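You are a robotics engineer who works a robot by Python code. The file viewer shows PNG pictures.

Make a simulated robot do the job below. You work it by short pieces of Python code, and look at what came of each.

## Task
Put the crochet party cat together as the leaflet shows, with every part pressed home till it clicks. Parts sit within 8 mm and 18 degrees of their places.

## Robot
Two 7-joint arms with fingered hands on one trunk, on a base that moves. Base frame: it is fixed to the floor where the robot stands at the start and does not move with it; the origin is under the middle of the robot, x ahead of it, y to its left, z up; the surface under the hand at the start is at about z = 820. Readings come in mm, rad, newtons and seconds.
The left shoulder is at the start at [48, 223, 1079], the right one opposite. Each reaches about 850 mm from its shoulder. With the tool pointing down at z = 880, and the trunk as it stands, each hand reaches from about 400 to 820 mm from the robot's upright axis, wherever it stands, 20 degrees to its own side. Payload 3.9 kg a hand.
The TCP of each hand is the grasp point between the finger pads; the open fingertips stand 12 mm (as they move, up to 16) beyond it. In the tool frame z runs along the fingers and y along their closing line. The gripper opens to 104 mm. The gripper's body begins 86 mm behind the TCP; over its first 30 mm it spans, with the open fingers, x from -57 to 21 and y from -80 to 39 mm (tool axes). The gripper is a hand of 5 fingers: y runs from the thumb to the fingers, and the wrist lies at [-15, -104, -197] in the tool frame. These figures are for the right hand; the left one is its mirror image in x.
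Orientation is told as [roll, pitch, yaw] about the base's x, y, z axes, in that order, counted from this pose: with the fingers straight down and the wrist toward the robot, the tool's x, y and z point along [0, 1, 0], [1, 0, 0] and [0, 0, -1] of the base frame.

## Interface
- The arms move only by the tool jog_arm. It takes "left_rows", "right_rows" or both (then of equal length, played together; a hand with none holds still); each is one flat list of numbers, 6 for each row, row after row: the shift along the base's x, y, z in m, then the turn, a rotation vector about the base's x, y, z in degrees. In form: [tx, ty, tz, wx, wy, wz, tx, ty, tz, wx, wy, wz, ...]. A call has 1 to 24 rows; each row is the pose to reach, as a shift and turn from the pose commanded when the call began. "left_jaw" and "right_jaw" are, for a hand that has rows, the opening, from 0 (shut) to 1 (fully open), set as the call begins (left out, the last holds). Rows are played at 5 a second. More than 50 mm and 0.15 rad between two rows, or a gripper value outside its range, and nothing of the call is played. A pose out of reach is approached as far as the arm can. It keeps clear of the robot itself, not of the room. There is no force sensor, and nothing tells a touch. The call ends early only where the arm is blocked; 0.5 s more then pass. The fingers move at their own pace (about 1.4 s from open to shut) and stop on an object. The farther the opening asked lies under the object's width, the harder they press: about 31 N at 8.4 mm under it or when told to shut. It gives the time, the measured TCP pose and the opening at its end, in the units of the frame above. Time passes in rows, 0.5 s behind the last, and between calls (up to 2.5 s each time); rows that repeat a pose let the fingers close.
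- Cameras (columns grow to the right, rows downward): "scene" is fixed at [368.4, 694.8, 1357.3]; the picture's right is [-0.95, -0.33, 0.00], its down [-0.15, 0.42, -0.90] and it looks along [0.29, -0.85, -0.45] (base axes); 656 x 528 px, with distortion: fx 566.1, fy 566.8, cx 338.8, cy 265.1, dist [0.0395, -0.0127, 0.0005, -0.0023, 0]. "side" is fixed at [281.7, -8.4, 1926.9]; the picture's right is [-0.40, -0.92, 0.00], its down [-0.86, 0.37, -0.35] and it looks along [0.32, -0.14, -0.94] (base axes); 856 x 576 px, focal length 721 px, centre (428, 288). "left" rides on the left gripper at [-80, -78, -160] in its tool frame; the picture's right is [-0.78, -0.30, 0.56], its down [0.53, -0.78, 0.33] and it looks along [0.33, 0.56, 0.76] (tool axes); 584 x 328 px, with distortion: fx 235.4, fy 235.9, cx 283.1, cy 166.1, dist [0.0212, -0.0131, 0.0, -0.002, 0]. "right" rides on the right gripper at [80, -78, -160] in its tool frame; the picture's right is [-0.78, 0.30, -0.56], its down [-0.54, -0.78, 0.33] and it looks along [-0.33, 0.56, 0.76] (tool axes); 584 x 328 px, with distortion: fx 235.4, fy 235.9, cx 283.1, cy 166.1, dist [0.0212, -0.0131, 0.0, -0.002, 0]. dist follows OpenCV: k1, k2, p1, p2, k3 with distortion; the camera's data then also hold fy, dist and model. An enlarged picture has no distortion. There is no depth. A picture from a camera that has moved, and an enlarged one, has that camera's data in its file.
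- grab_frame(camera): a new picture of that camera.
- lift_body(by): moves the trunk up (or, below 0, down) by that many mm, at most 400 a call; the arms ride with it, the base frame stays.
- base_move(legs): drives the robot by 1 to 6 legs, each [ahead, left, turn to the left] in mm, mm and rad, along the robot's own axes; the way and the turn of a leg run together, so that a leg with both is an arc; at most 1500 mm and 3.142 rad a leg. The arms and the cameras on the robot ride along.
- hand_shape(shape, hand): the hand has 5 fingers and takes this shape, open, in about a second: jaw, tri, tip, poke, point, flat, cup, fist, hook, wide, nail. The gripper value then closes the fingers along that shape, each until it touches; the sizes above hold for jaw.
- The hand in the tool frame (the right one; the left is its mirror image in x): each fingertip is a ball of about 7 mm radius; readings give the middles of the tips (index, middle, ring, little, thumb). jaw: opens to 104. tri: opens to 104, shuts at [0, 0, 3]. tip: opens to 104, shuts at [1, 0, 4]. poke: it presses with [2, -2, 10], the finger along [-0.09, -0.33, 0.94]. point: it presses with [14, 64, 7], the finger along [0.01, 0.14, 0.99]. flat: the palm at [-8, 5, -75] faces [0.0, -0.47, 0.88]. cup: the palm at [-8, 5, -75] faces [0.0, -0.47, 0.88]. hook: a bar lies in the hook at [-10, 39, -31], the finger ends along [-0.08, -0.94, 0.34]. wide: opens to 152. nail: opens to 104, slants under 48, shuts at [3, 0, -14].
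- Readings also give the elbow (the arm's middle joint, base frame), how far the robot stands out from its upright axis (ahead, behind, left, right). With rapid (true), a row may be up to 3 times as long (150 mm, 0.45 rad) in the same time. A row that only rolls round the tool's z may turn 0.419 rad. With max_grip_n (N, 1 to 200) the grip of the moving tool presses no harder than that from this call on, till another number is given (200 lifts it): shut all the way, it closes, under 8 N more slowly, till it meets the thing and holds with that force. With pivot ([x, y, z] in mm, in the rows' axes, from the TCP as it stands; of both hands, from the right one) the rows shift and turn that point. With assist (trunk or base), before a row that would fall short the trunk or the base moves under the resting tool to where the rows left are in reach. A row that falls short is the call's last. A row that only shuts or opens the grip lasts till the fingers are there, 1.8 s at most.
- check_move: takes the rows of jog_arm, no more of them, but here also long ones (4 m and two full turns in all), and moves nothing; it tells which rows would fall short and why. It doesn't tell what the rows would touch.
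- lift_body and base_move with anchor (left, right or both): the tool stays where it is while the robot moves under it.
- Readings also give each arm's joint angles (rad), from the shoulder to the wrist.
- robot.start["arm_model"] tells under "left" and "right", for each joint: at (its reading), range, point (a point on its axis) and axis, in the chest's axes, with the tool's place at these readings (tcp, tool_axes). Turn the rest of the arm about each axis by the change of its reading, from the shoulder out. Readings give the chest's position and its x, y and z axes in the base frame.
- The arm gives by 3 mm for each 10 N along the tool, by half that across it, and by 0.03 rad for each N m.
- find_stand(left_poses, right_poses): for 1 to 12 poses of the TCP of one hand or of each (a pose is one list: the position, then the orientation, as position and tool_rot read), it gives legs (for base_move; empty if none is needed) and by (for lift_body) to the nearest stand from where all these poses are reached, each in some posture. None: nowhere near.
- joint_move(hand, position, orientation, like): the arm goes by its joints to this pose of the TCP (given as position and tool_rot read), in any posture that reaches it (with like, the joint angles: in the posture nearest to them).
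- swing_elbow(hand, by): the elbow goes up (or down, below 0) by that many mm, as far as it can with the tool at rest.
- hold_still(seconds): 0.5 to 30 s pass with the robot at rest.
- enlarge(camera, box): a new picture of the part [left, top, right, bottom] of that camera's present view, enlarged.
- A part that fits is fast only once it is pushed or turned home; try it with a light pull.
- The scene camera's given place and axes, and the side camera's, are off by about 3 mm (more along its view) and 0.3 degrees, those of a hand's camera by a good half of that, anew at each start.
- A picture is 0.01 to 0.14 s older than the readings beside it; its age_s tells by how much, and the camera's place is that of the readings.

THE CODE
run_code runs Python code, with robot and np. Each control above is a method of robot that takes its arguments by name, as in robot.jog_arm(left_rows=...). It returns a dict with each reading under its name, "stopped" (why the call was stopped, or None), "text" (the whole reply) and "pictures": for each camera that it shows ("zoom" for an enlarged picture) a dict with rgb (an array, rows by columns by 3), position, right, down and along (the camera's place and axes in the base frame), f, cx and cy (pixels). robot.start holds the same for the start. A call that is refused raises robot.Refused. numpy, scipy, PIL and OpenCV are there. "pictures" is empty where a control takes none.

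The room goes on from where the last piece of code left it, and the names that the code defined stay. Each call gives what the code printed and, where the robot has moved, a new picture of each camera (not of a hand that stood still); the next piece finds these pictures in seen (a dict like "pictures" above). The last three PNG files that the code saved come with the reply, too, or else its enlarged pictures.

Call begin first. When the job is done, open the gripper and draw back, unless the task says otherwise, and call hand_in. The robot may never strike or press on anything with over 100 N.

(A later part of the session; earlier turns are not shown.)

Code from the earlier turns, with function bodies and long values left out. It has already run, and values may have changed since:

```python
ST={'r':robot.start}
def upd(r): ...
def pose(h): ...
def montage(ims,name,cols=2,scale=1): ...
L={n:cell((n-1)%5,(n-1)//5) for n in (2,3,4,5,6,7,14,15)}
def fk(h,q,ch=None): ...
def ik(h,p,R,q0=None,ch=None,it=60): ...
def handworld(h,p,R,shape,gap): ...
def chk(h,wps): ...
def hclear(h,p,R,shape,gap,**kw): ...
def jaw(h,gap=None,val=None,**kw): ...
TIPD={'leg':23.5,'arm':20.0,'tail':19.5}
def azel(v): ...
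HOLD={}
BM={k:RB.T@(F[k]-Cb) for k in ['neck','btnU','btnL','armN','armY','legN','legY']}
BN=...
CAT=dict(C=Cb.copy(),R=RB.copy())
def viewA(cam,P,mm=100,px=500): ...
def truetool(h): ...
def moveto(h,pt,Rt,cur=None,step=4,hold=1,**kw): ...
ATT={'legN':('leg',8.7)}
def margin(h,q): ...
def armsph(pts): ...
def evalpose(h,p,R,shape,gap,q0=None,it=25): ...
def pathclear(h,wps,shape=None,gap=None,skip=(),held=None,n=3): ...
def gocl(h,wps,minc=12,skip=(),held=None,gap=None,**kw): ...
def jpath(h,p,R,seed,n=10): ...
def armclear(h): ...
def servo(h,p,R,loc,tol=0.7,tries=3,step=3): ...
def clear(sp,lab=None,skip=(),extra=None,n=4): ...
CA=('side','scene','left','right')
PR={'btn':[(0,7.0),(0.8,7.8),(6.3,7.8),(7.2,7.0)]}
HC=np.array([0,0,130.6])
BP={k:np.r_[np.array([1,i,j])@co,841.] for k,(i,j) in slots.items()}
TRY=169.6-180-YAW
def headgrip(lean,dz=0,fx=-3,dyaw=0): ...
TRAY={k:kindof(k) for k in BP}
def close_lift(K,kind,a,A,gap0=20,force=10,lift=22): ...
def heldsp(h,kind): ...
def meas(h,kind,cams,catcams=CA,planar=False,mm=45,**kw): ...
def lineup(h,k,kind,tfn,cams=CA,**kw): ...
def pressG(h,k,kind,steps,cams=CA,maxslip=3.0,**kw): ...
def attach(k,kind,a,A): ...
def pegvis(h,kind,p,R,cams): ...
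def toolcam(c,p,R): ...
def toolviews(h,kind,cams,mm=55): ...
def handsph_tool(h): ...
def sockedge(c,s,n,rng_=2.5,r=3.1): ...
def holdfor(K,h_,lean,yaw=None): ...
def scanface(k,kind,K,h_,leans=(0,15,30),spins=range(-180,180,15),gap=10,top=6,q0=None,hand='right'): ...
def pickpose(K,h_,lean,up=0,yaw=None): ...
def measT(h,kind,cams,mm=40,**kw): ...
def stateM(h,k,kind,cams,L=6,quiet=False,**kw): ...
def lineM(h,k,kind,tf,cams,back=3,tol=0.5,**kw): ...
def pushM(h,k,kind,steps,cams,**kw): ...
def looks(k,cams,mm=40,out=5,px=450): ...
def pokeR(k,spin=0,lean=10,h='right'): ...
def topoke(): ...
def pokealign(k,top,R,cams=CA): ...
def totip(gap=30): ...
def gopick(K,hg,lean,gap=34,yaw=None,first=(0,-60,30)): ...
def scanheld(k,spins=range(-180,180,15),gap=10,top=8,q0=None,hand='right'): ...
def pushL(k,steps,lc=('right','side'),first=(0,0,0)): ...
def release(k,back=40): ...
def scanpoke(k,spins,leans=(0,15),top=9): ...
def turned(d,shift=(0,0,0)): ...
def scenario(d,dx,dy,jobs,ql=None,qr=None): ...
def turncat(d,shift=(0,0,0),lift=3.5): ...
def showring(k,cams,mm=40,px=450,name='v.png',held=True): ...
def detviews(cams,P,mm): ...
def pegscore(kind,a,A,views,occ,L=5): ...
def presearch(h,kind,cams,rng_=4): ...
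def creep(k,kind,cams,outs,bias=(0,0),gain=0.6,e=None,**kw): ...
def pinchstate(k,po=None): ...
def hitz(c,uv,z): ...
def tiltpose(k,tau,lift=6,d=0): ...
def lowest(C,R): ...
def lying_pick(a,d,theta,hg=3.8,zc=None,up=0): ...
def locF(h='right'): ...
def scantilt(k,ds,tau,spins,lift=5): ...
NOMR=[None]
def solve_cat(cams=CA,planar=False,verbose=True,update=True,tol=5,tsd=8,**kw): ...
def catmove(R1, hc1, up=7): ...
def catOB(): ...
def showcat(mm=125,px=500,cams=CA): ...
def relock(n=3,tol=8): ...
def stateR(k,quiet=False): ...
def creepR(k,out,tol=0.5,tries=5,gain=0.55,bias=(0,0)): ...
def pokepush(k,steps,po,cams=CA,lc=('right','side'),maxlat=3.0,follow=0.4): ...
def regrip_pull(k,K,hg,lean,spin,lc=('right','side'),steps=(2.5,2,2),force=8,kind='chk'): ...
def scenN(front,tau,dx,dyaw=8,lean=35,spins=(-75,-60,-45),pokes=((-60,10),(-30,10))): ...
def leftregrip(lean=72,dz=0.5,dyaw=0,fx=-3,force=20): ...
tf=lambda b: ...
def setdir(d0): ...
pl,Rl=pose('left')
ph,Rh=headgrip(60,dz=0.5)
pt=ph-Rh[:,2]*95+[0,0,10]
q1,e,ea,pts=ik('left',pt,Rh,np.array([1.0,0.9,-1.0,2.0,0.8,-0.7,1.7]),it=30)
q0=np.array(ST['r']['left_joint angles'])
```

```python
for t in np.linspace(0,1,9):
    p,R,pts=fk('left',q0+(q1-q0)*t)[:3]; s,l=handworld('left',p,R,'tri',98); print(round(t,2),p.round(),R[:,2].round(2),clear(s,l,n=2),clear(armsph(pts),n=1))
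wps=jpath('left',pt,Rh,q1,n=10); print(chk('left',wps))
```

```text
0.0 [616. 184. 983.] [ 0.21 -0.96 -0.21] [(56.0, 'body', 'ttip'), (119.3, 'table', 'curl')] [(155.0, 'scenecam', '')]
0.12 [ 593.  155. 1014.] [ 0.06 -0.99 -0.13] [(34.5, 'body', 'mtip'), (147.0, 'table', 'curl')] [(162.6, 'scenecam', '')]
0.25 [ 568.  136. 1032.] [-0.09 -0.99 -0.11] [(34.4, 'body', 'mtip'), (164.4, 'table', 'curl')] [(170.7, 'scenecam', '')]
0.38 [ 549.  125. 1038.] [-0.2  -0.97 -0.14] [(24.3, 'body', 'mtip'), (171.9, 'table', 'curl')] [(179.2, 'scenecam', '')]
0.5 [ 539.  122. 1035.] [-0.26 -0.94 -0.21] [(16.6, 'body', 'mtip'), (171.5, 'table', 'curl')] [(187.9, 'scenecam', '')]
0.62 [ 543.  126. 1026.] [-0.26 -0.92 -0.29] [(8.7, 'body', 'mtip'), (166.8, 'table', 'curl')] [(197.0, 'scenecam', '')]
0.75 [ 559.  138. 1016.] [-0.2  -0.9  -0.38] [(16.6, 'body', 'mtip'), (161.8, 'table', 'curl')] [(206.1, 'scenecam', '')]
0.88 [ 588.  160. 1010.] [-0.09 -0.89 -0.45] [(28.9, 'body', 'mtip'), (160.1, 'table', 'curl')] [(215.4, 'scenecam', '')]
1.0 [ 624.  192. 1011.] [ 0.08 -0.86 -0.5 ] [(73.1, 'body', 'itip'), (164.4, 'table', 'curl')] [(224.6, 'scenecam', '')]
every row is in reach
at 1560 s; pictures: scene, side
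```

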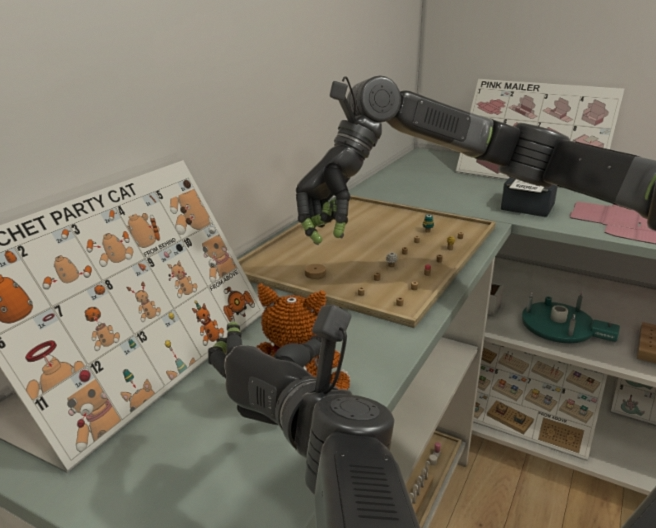

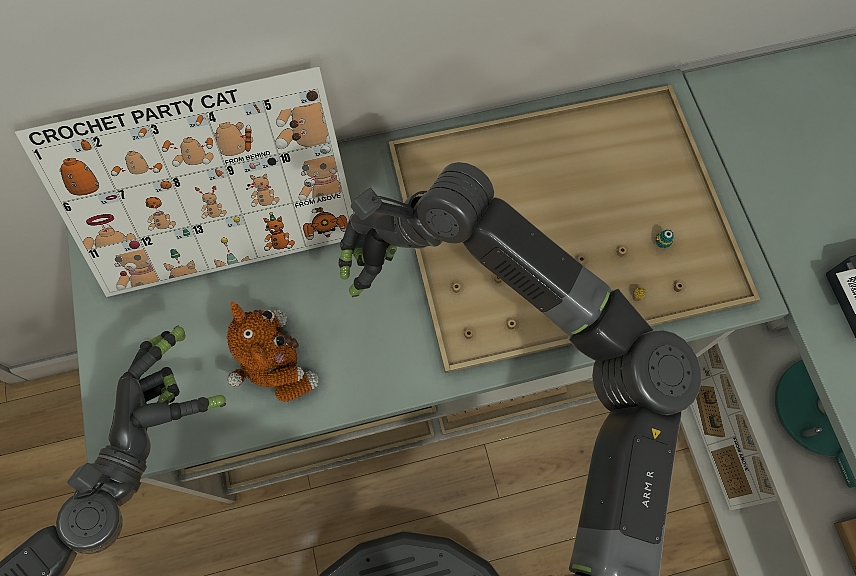

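```python
pl,Rl=pose('left'); gocl('left',[(pl+[0,10,70],Rl)],minc=30)
pt2=pt+[0,10,60]; q1,e,ea,pts=ik('left',pt2,Rh,q1,it=30)
wps=jpath('left',pt2,Rh,q1,n=10)
gocl('left',wps,minc=35,step=15,astep=0.06)
q=np.array(ST['r']['left_joint angles']); print(q,margin('left',q))
```

```text
clear [(62.1, 'body', 'ttip', 0), (88.2, 'scenecam', 'arm', 3), (134.6, 'table', 'curl', 0)]
left at [ 618.2  189.8 1053.1] err [-0.4  2.9 -2.2] [ 0.1   0.08 -0.  ] gap 98.8 q [ 2.44  1.18 -2.51  2.27  2.87  0.42  0.32]
clear [(57.3, 'body', 'mtip', 10), (85.5, 'scenecam', 'arm', 0), (139.6, 'other', 'mtip', 8)]
left at [ 626.2  203.2 1073.6] err [-1.78 -0.84 -2.14] [0.08 0.29 0.17] gap 98.8 q [ 2.62  1.16 -2.45  2.13  1.25 -0.31  1.9 ]
[ 2.62  1.16 -2.45  2.13  1.25 -0.31  1.9 ] 0.11863000000000001
at 1569 s; pictures: scene, left, side
```

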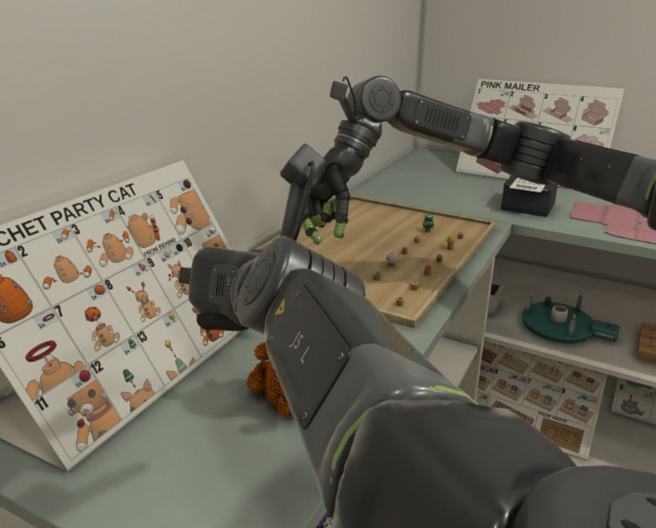

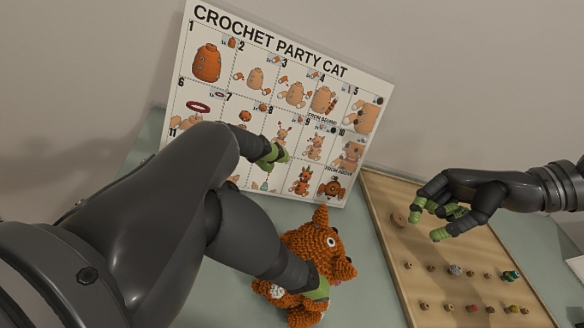

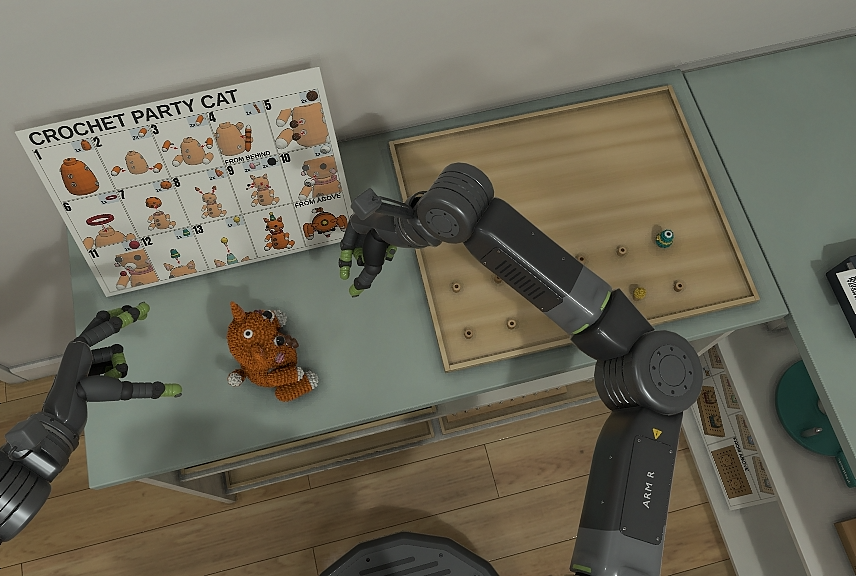

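```python
import inspect
r=upd(robot.swing_elbow(hand='left',by=-120)); print(r['text'][:300]); print(r['left_joint angles'],r['left_elbow'],armclear('left'))
```

```text
clock: 1570.8
left_position: [626.6, 203.1, 1073.7]
left_tool_rot: [-1.046, -0.005, 0.095]
left_finger_gap: 98.8
left_shape: tri
left_fingertips: [[-8.8, 55.3, 3.7], [8.7, 55.8, 3.8], [24.8, -6.9, -55.6], [35.5, -8.4, -62.3], [-0.2, -56.8, 2.8]]
left_joint angles: [1.513, 1.258, -1.134, 2.135, 1.286
[1.513, 1.258, -1.134, 2.135, 1.286, -0.716, 1.639] [336.1, 613.0, 1079.7] (169.9, 'scenecam', '')
at 1571 s; pictures: scene, side
```

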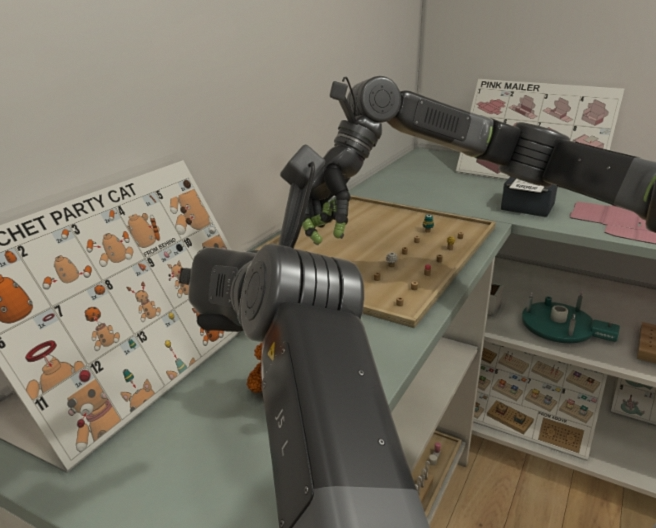

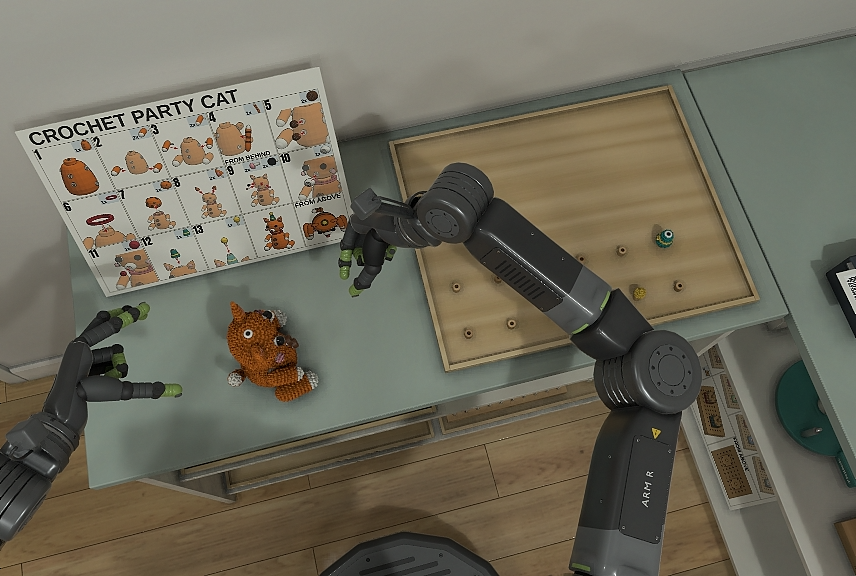

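```python
r=upd(robot.swing_elbow(hand='left',by=-100)); print(r['left_joint angles'],r['left_elbow'],armclear('left'))
ph,Rh=headgrip(60,dz=0.5)
print(ph,pose('left')[0])
print(pathclear('left',[(ph-Rh[:,2]*75,Rh)]),chk('left',[(ph-Rh[:,2]*75,Rh),(ph,Rh)]))
print(pathclear('left',[(ph-Rh[:,2]*75,Rh),(ph,Rh)]))
q=np.array(r['left_joint angles'])
print(ik('left',ph,Rh,q)[:3])
```

```text
[0.92, 0.979, -0.367, 2.133, 1.196, -1.082, 1.473] [359.8, 567.0, 981.1] (231.2, 'table', '')
[632.3  110.46 953.96] [ 626.4  203.  1073.3]
[(52.4, 'body', 'mtip', 4), (144.4, 'table', 'curl', 4), (193.3, 'leaflet', 'mtip', 4)] every row is in reach
[(8.2, 'body', 'ttip', 8), (106.9, 'table', 'curl', 8), (152.9, 'other', 'itip', 8)]
(array([ 0.73,  0.69, -0.56,  2.11,  0.72, -0.99,  1.54]), np.float64(0.0008967579918311236), np.float64(0.00012341552886450027))
at 1572 s; pictures: scene, side
```

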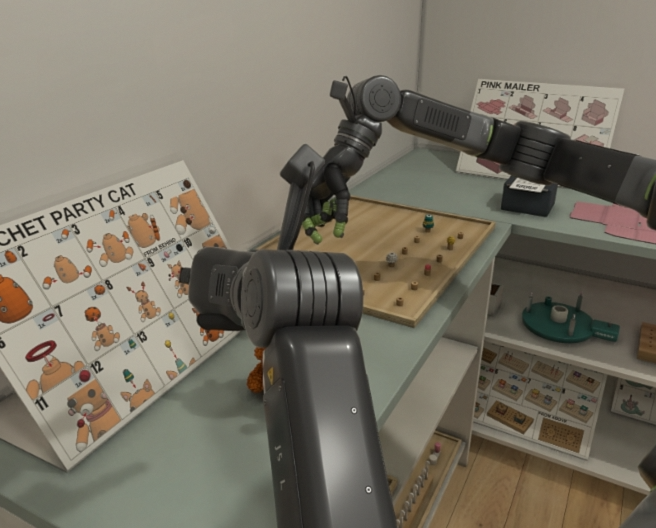

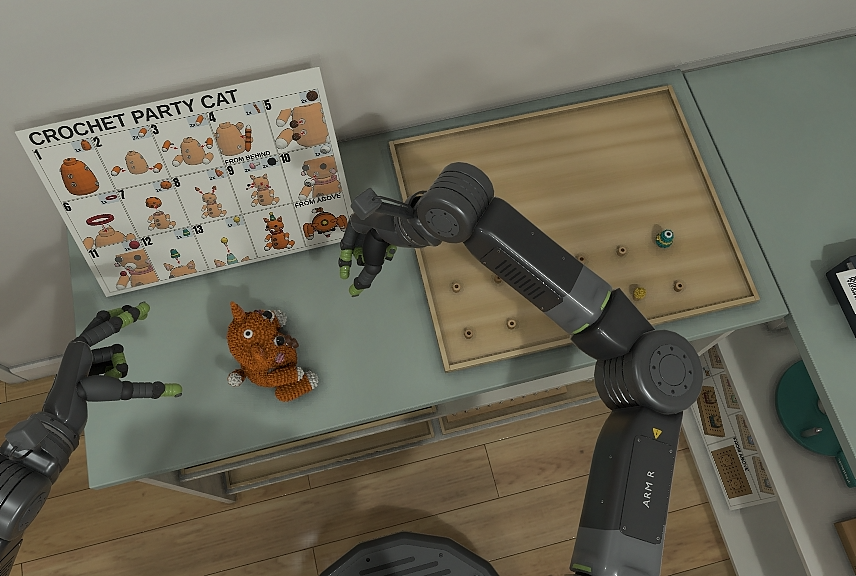

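```python
gocl('left',[(ph-Rh[:,2]*75,Rh)],minc=15)
print(CA)
solve_cat(CA); catOB(); showcat(); print(CAT['C'],azel(CAT['R'][:,0]),ST['r']['left_joint angles'])
```

```text
clear [(52.4, 'body', 'mtip', 4), (144.4, 'table', 'curl', 4), (193.3, 'leaflet', 'mtip', 4)]
left at [627.5 175.9 989.2] err [-1.42 -0.79  2.26] [ 0.12 -0.16 -0.  ] gap 98.8 q [ 0.72  0.92 -0.43  2.16  0.98 -0.94  1.49]
('side', 'scene', 'left', 'right')
obj 0 [632.74 104.18 821.  ] yaw -84.5 tilt [0.06 0.05] moved [-0.16 -0.11 -0.01] {'side': ['hat', 'eyeYc', 'eyeNc'], 'scene': ['hat'], 'left': ['hat'], 'right': ['hat', 'muz', 'eyeYc', 'eyeNc']}
rms 0.05
[632.74 104.18 821.  ] [-84.5   0. ] [0.716, 0.916, -0.433, 2.159, 0.977, -0.935, 1.492]
at 1574 s; pictures: scene, left, side, v.png
```

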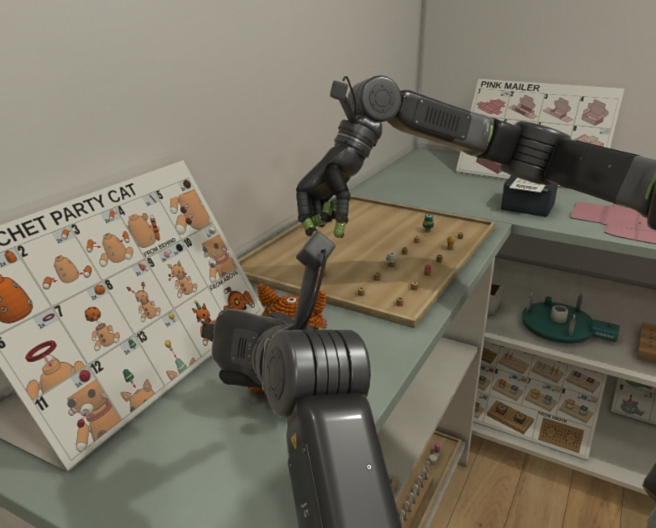

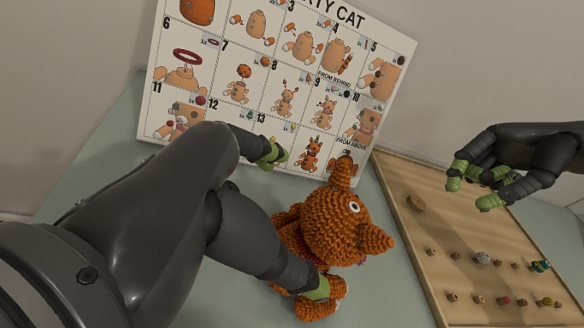

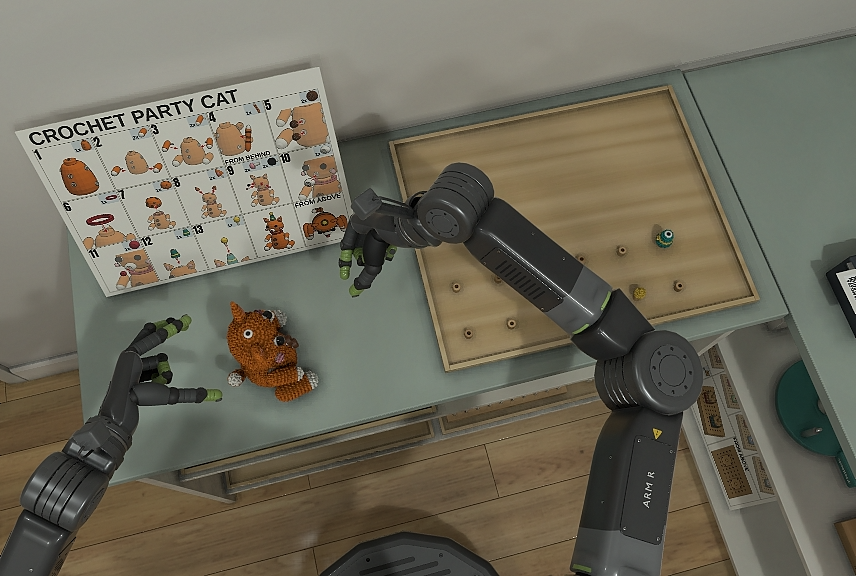

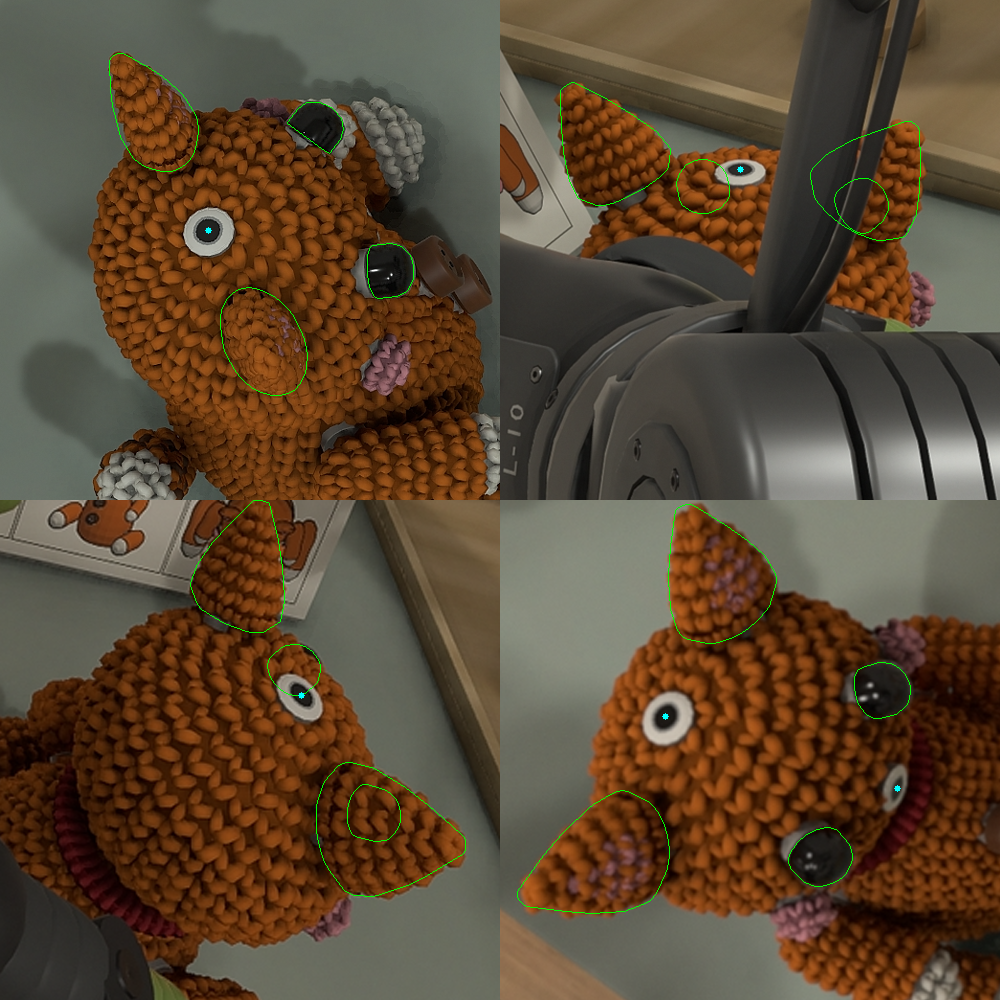

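```python
ph,Rh=headgrip(60,dz=0.5)
moveto('left',ph-Rh[:,2]*35,Rh,step=8,hold=2)
def locL(h): solve_cat(CA,verbose=False); return truetool(h)
p,R=locL('left'); print(R.T@(headgrip(60,dz=0.5)[0]-p))
print(pathclear('left',[(ph,Rh)]))
moveto('left',*headgrip(60,dz=0.5),step=5,hold=2)
servo('left',*headgrip(60,dz=0.5),locL,tol=1.2,tries=1)
showcat(); print(CAT['C'],ST['r']['left_joint angles'])
```

```text
[ 1.92  1.26 34.57]
[(8.2, 'body', 'ttip', 1), (106.8, 'table', 'curl', 1), (152.7, 'other', 'itip', 1)]
servo left err(tool) [-0.59 -0.26 -1.26]
[632.72 104.13 820.98] [0.74, 0.698, -0.567, 2.114, 0.717, -0.99, 1.552]
at 1578 s; pictures: scene, left, side, v.png
```

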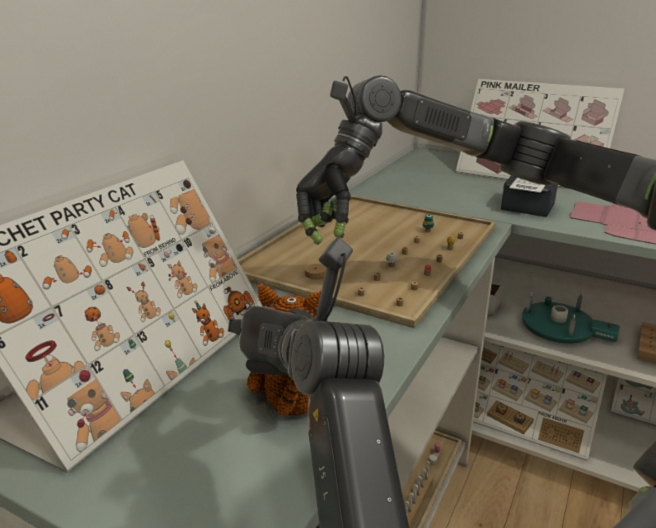

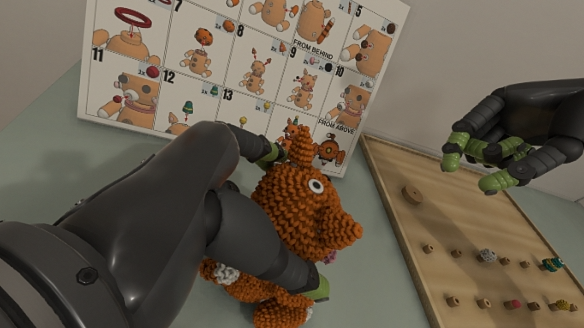

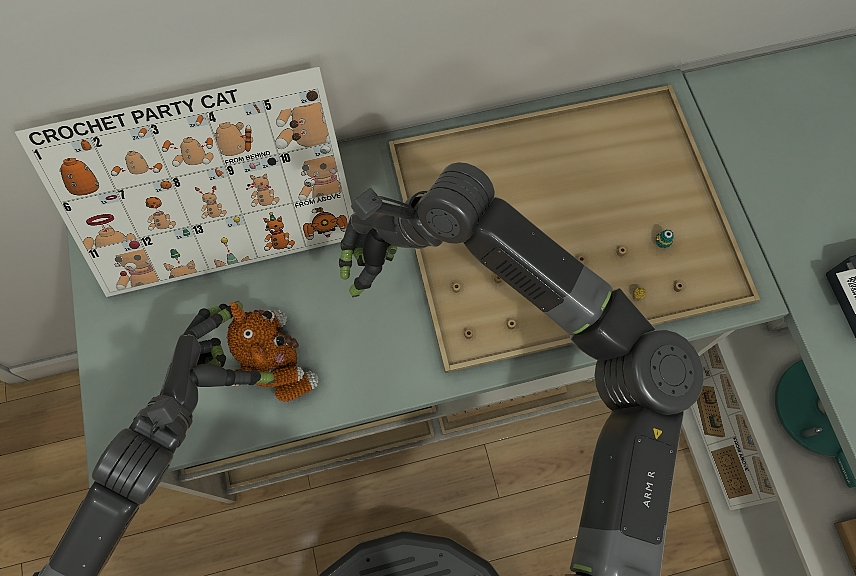

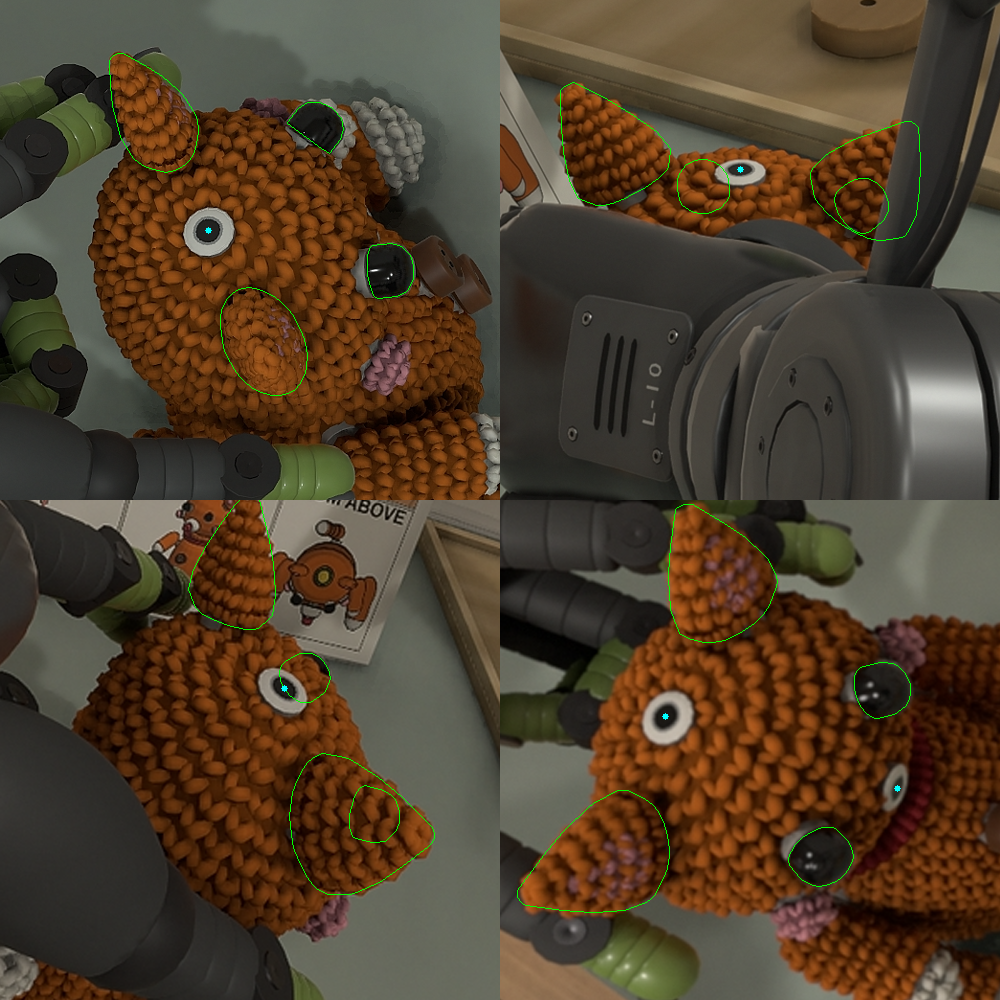

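```python
jaw('left',gap=72,max_grip_n=5); jaw('left',val=0,max_grip_n=20); solve_cat(CA); catOB()
print(TRAY,BP['muz'],TRY,PR['muz'],PR['nose'],PR['hat'],PR['pom'],BM['muz'],BN['muz'],BM['hat'],BN['hat'])
for hg,lean,yaw in ((6,30,None),(6,30,TRY+90),(6,30,TRY-90)):
    pp,Rp=pickpose('muz',hg,lean,0,yaw); q,e,m,pts=evalpose('right',pp,Rp,'tip',34); print(hg,lean,yaw,e,m,q,hclear('right',pp,Rp,'tip',40,skip=('muz',)))
montage([viewA(c,BP['muz']+[0,0,7],60,450)['rgb'] for c in ('side','scene','left')],'a.png',3)
```

```text
left gap 86.1 [[-8.6, 48.4, 5.1], [9.4, 47.2, 3.5], [25.3, -7.1, -61.5], [36.3, -6.6, -67.4], [0.3, -47.2, 4.7]]
left gap 82.7 [[-7.7, 46.0, 4.0], [8.7, 45.7, 3.8], [25.3, -4.8, -65.4], [37.0, -4.4, -70.6], [0.2, -45.5, 2.9]]
obj 0 [632.8  103.97 821.01] yaw -84.5 tilt [0.14 0.22] moved [-0.07 -0.3   0.03] {'side': ['hat', 'eyeYc', 'eyeNc'], 'scene': ['hat'], 'left': ['hat'], 'right': ['hat', 'muz', 'eyeYc', 'eyeNc']}
rms 0.07
{'pom': 'pom', 'muz': 'muz', 'hat': 'hat', 'nose': 'nose'} [ 604.52 -348.92  841.  ] -1.0600000000000058 [(-15.4, 6.7), (-13.5, 10.3, 8.3), (-10, 13.3, 11), (-5, 14.8, 12), (-1, 13.5, 11), (1.5, 9, 8)] [(-8, 4), (-7, 5.3), (-4, 6.25), (-1, 6), (0, 5)] [(-28.2, 6.5), (-24, 8.5), (-14, 11), (-3, 13.5), (0, 12.5)] [(-18.2, 1), (-16.2, 5.5), (-12.2, 8.5), (-8.2, 9), (-3.2, 7.5), (-0.19999999999999996, 4)] [ 34.08  -0.   121.35] [ 0.99  0.   -0.15] [  0.02  -0.01 166.66] [0. 0. 1.]
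6 30 None 0.001177706802661812 0.6317311791676383 [ 1.46  0.97 -1.48  1.73  0.63 -1.38  0.72] [(12.4, 'tray', 'itip'), (18.9, 'table', 'itip'), (35.2, 'nose', 'ttip'), (58.3, 'btnA', 'i')]
6 30 88.94 0.0043426867543071394 0.9193855794325518 [ 1.1   1.12 -0.94  1.36  1.94 -1.08 -1.71] [(12.4, 'tray', 'itip'), (18.9, 'table', 'itip'), (29.6, 'btnA', 'itip'), (29.8, 'chkA', 'ttip')]
6 30 -91.06 0.3997661955037449 0.14030721428587345 [ 1.68  0.23 -2.21  0.36  1.56 -1.87  1.46] [(12.4, 'tray', 'itip'), (18.9, 'table', 'itip'), (29.7, 'btnA', 'ttip'), (29.7, 'chkA', 'itip')]
at 1580 s; pictures: scene, left, side, a.png
```

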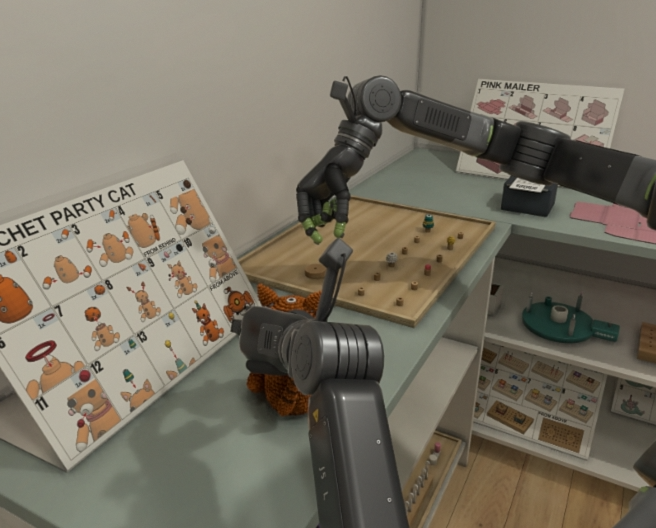

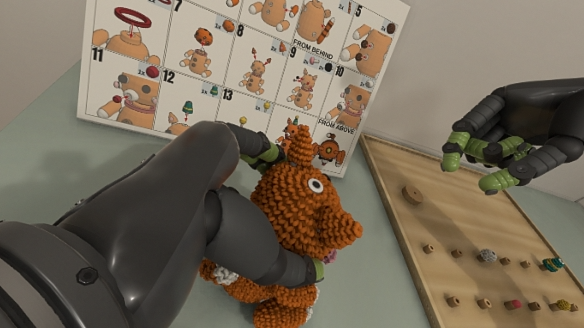

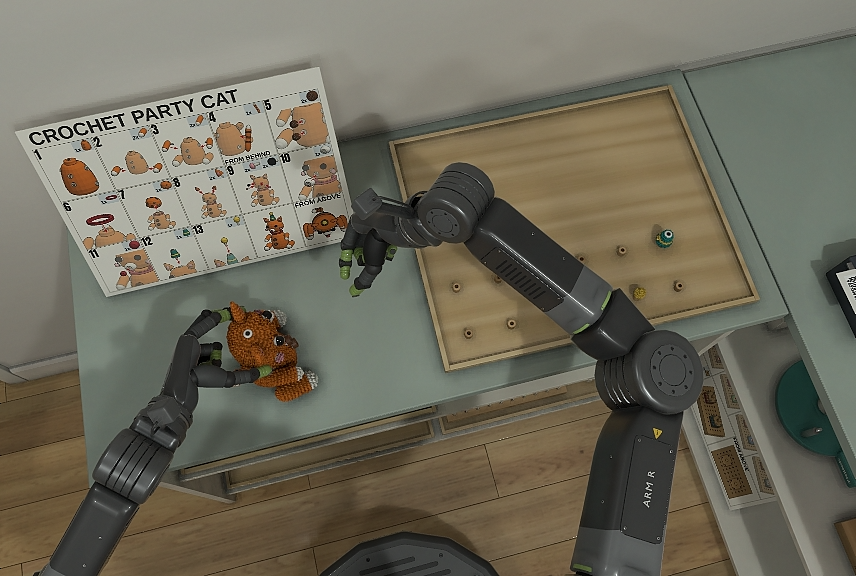

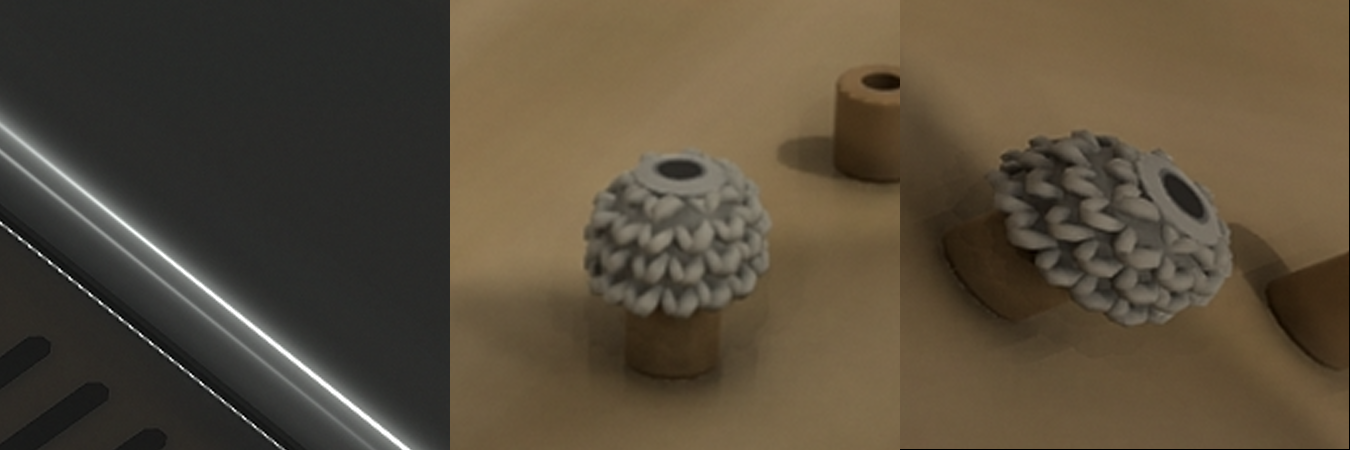

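```python
print(list(ATT.keys()))
for tau in (15,20,25):
    C1,R1,pl1,Rl1=tiltpose('muz',tau,0,0)
    print(tau,lowest(C1,R1),azel(R1@BN['muz']),chk('left',[(pl1+[0,0,7],Rl1)]),ik('left',pl1,Rl1,np.array(ST['r']['left_joint angles']))[0])
montage([viewA('left',p_,110,600)['rgb'] for p_ in [CAT['C']+[0,0,100]]],'a.png',1)
r=robot.enlarge(camera='left',box=[60,40,200,150]); 
r2=robot.enlarge(camera='left',box=[290,40,400,170])
from PIL import Image
Image.fromarray(r['pictures']['zoom']['rgb']).save('a.png'); Image.fromarray(r2['pictures']['zoom']['rgb']).save('b.png')
```

```text
['legN', 'legY', 'armN', 'armY', 'tail', 'btnL', 'btnU', 'collar', 'head', 'earN', 'earY', 'eyeN', 'eyeY', 'chkY', 'chkN']
15 (np.float64(-1.8), array([-31.,   3.,   8.]), np.float64(6.0)) [-84.5   6.8] every row is in reach [ 0.52  0.61 -0.42  2.08  0.75 -0.73  1.48]
20 (np.float64(-1.1), array([-31.,   3.,   8.]), np.float64(6.0)) [-84.5  11.8] every row is in reach [ 0.47  0.6  -0.4   2.06  0.77 -0.62  1.46]
25 (np.float64(0.5), array([-31.,   3.,   8.]), np.float64(6.0)) [-84.5  16.8] every row is in reach [ 0.43  0.59 -0.4   2.03  0.81 -0.51  1.45]
at 1580 s; pictures: scene, side, a.png, b.png
```

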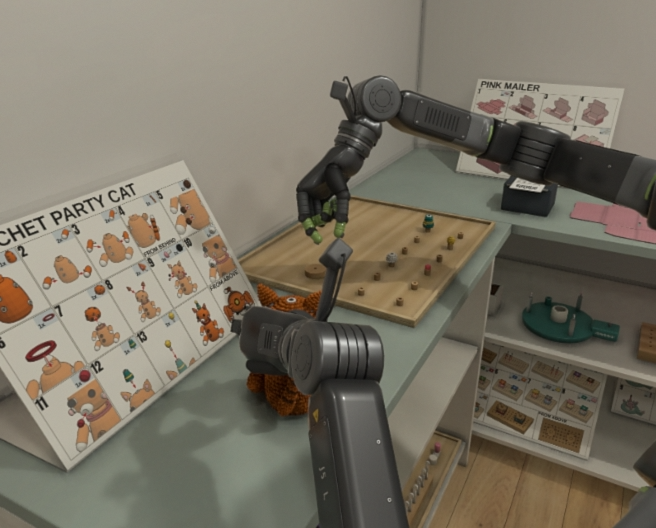

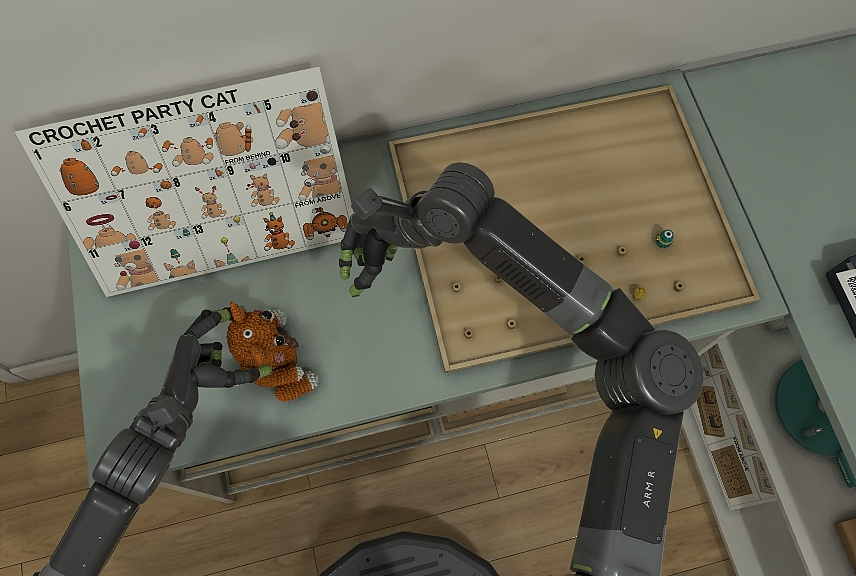

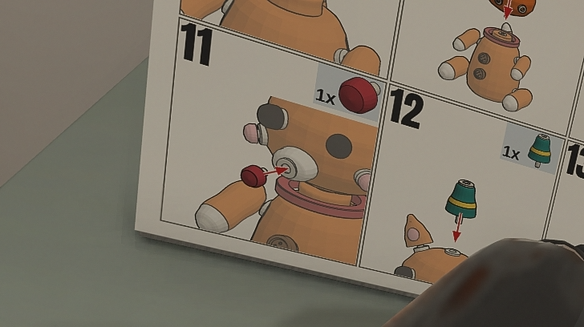

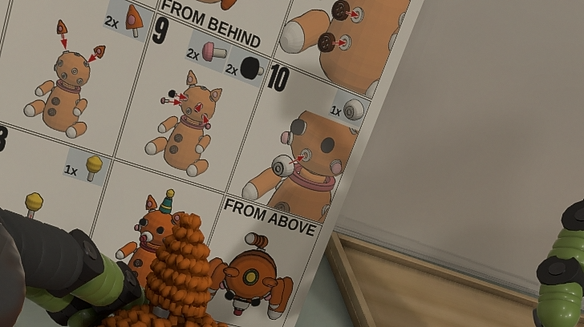

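```python
C1,R1,pl1,Rl1=tiltpose('muz',22,0,0); lo=lowest(C1,R1)[0]; print(lo)
hc1=C1+R1@HC+[0,0,-lo+0.2]
catmove(R1,hc1,up=7); relock(3); catOB(); showcat(); print(lowest(CAT['C'],CAT['R']),azel(CAT['R']@BN['muz']),ST['r']['left_finger_gap'])
```

```text
-0.6
[(90.8, 'table', 'curl', 5), (147.9, 'other', 'itip', 0), (168.7, 'leaflet', 'mtip', 5)] every row is in reach
left at [632.1 109.9 958.6] err [ 0.2  -0.4  -0.99] [0.15 0.27 0.05] gap 82.8 q [ 0.5   0.66 -0.45  2.06  0.75 -0.55  1.56]
obj 0 [637.93  67.77 829.45] yaw -85.1 tilt [-1.84 15.82] moved [ 0.45 12.46 -2.04] {'side': ['hat', 'eyeYc', 'eyeNc'], 'scene': ['hat'], 'left': ['hat'], 'right': ['hat', 'muz']}
rms 0.06
obj 0 [637.3   68.93 829.12] yaw -84.6 tilt [-1.62 15.44] moved [-0.63  1.16 -0.32] {'side': ['hat', 'eyeYc', 'eyeNc'], 'scene': ['hat'], 'left': ['hat'], 'right': ['hat', 'muz', 'eyeYc', 'eyeNc']}
rms 0.05
obj 0 [637.56  68.98 829.12] yaw -84.7 tilt [-1.71 15.42] moved [ 0.26  0.05 -0.01] {'side': ['hat', 'eyeYc', 'eyeNc'], 'scene': ['hat'], 'left': ['hat'], 'right': ['hat', 'muz', 'eyeYc', 'eyeNc']}
rms 0.05
(np.float64(1.4), array([-31.,  -3.,   8.]), np.float64(6.0)) [-84.7   7.3] 82.7
at 1586 s; pictures: scene, left, side, v.png
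```

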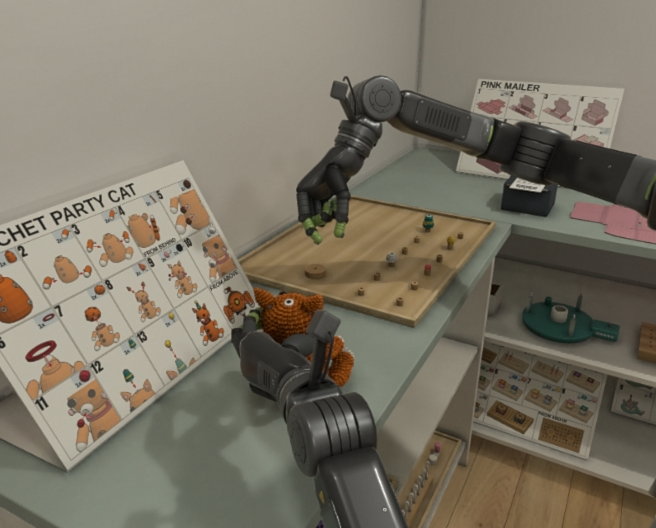

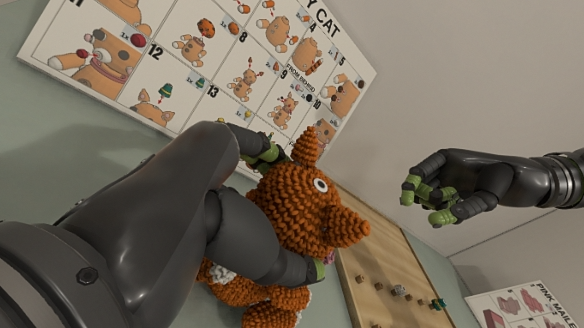

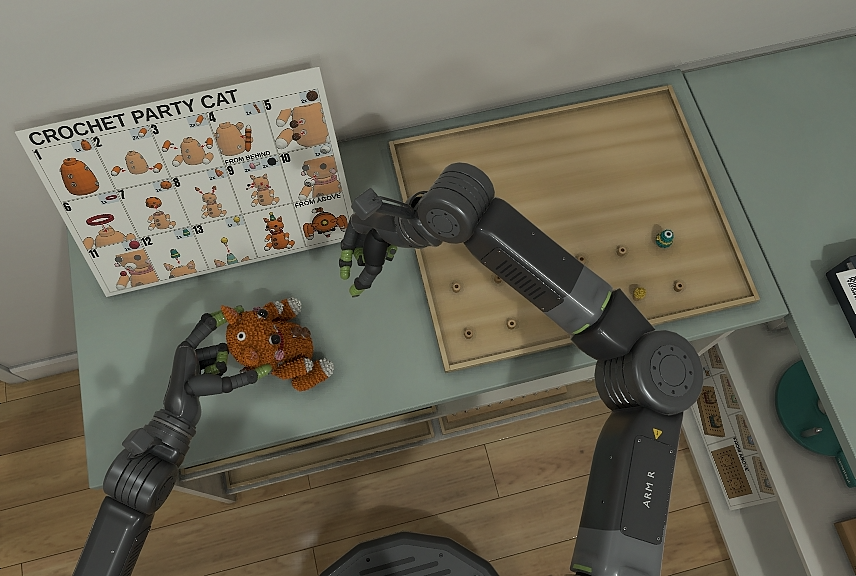

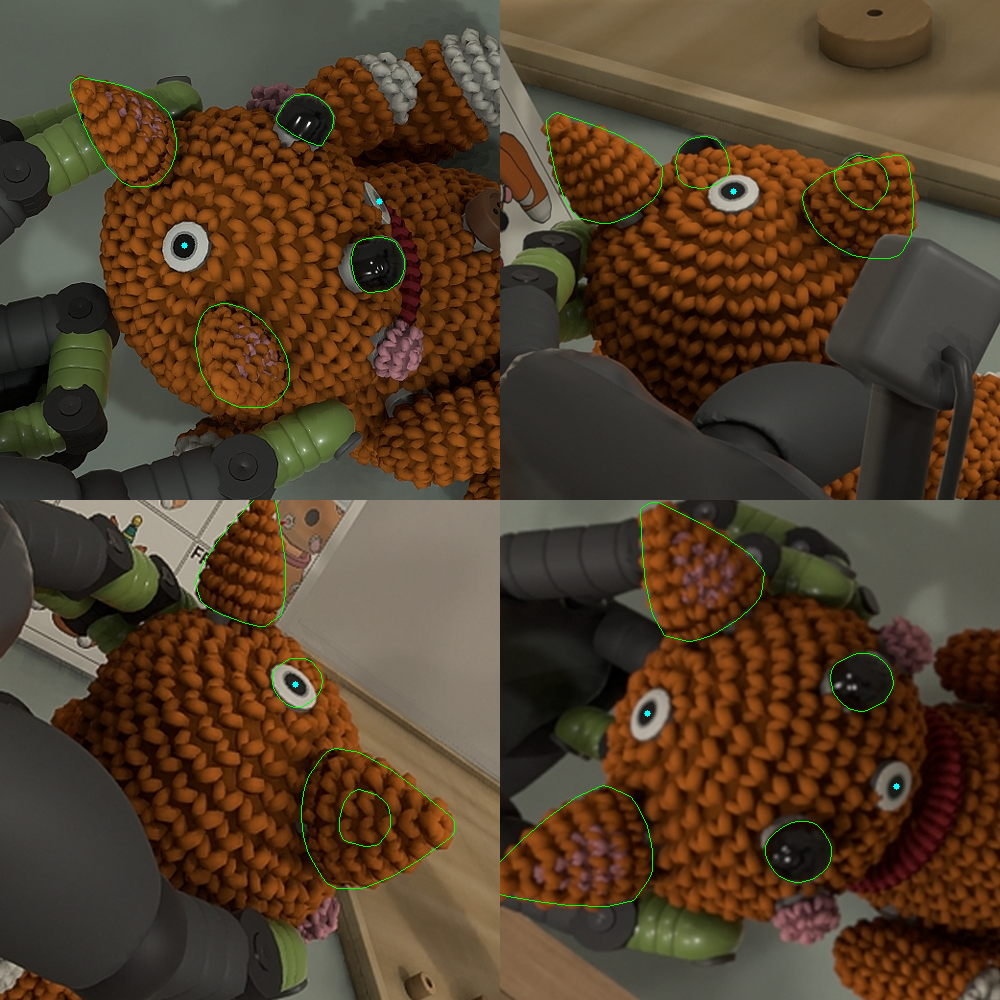

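```python
KIND='muz'; TIPD['muz']=9.3
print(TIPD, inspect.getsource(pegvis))
for hg,lean,yaw,spins in ((7,30,None,(-90,90)),(7,30,TRY+90,(0,180)),(7,-30,None,(-90,90)),(7,0,None,(-90,90)),(7,0,TRY+90,(0,180))):
    print('---',hg,lean,yaw); HOLD['right']=holdfor('muz',hg,lean,yaw); scanheld('muz',spins,gap=24 if yaw is None else 29)
```

```text
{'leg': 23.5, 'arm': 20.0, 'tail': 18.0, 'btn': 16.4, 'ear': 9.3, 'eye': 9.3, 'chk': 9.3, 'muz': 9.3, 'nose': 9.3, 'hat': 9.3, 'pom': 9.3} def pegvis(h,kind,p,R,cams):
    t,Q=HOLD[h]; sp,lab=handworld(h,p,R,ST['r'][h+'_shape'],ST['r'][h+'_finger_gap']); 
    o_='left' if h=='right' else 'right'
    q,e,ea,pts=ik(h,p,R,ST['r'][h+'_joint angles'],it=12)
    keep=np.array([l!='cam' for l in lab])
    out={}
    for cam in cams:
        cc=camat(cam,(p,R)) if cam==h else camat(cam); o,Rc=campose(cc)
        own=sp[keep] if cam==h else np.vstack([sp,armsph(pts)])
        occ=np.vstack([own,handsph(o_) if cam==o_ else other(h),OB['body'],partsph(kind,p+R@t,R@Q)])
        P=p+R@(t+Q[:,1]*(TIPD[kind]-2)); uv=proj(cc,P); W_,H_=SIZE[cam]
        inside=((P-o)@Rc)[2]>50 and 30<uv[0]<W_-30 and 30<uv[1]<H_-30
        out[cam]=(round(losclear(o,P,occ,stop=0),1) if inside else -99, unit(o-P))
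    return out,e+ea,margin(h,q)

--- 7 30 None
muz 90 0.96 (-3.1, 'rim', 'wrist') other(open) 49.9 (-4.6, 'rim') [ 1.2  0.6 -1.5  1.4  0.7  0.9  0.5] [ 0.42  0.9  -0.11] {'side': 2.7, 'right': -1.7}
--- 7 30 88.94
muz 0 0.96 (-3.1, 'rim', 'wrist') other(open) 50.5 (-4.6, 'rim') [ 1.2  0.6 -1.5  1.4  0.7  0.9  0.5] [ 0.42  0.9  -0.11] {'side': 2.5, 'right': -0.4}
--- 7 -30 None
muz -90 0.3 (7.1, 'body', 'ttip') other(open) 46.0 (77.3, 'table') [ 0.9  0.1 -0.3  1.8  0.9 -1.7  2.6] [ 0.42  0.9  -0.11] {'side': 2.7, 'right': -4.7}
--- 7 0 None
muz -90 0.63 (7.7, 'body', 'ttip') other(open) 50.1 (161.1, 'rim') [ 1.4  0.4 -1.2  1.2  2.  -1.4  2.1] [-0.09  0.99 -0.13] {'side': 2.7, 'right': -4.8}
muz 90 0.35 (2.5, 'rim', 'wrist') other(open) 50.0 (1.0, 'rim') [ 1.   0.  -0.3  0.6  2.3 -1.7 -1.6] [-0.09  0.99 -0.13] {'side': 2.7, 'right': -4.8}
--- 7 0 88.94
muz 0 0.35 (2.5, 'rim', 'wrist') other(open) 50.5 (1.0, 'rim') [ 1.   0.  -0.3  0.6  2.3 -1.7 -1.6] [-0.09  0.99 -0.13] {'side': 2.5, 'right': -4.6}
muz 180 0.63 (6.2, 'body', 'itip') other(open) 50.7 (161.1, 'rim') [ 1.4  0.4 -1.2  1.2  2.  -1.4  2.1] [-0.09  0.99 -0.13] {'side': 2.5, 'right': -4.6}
at 1586 s; pictures: none, as the robot has not moved
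```

```python
for hg,lean,yaw,spins in ((7,30,TRY+90,(-90,90)),(7,15,TRY+90,(-90,90)),(7,0,TRY+90,(-90,90)),(7,-30,TRY+90,(-90,90)),(7,30,None,(-90,))):
    print('---',hg,lean,yaw); HOLD['right']=holdfor('muz',hg,lean,yaw); scanheld('muz',spins,gap=24 if yaw is None else 29)
    pp,Rp=pickpose('muz',hg,lean,0,yaw); q,e,m,pts=evalpose('right',pp,Rp,'tip',34); print('   pick',round(e,2),round(m,2),q)
```

```text
--- 7 30 88.94
muz -90 0.81 (8.3, 'body', 'itip') other(open) 33.1 (154.9, 'rim') [ 1.3  0.6 -1.2  1.7  1.4 -0.7  1. ] [-0.07  0.79 -0.61] {'side': 2.7, 'right': -0.4}
   pick 0.0 0.92 [ 1.11  1.12 -0.94  1.36  1.94 -1.08 -1.71]
--- 7 15 88.94
muz -90 0.85 (8.6, 'body', 'itip') other(open) 33.1 (116.6, 'rim') [ 1.2  0.6 -1.1  1.7  1.6 -0.6  0.9] [-0.08  0.92 -0.38] {'side': 2.7, 'right': -2.7}
   pick 0.0 0.63 [ 1.27  0.97 -1.01  1.1   1.9  -1.38 -1.61]
--- 7 0 88.94
muz -90 0.91 (8.8, 'body', 'itip') other(open) 33.0 (65.2, 'rim') [ 0.9  0.5 -0.8  1.6  1.8 -0.6  0.6] [-0.09  0.99 -0.13] {'side': 2.7, 'right': -4.6}
   pick 0.0 0.4 [ 1.48  0.78 -1.24  0.71  1.98 -1.61 -1.62]
--- 7 -30 88.94
muz -90 0.53 (-8.7, 'rim', 'wrist') other(open) 33.0 (-26.5, 'rim') [ 0.6  0.1 -0.3  1.4  2.  -0.8  0.3] [-0.09  0.92  0.39] {'side': 2.7, 'right': -5.1}
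   pick 52.99 0.0 [ 1.6   0.4  -1.96  0.03  2.51 -1.99 -1.66]
--- 7 30 None
   pick 0.0 0.63 [ 1.47  0.97 -1.48  1.73  0.63 -1.38  0.72]
at 1586 s; pictures: none, as the robot has not moved
```

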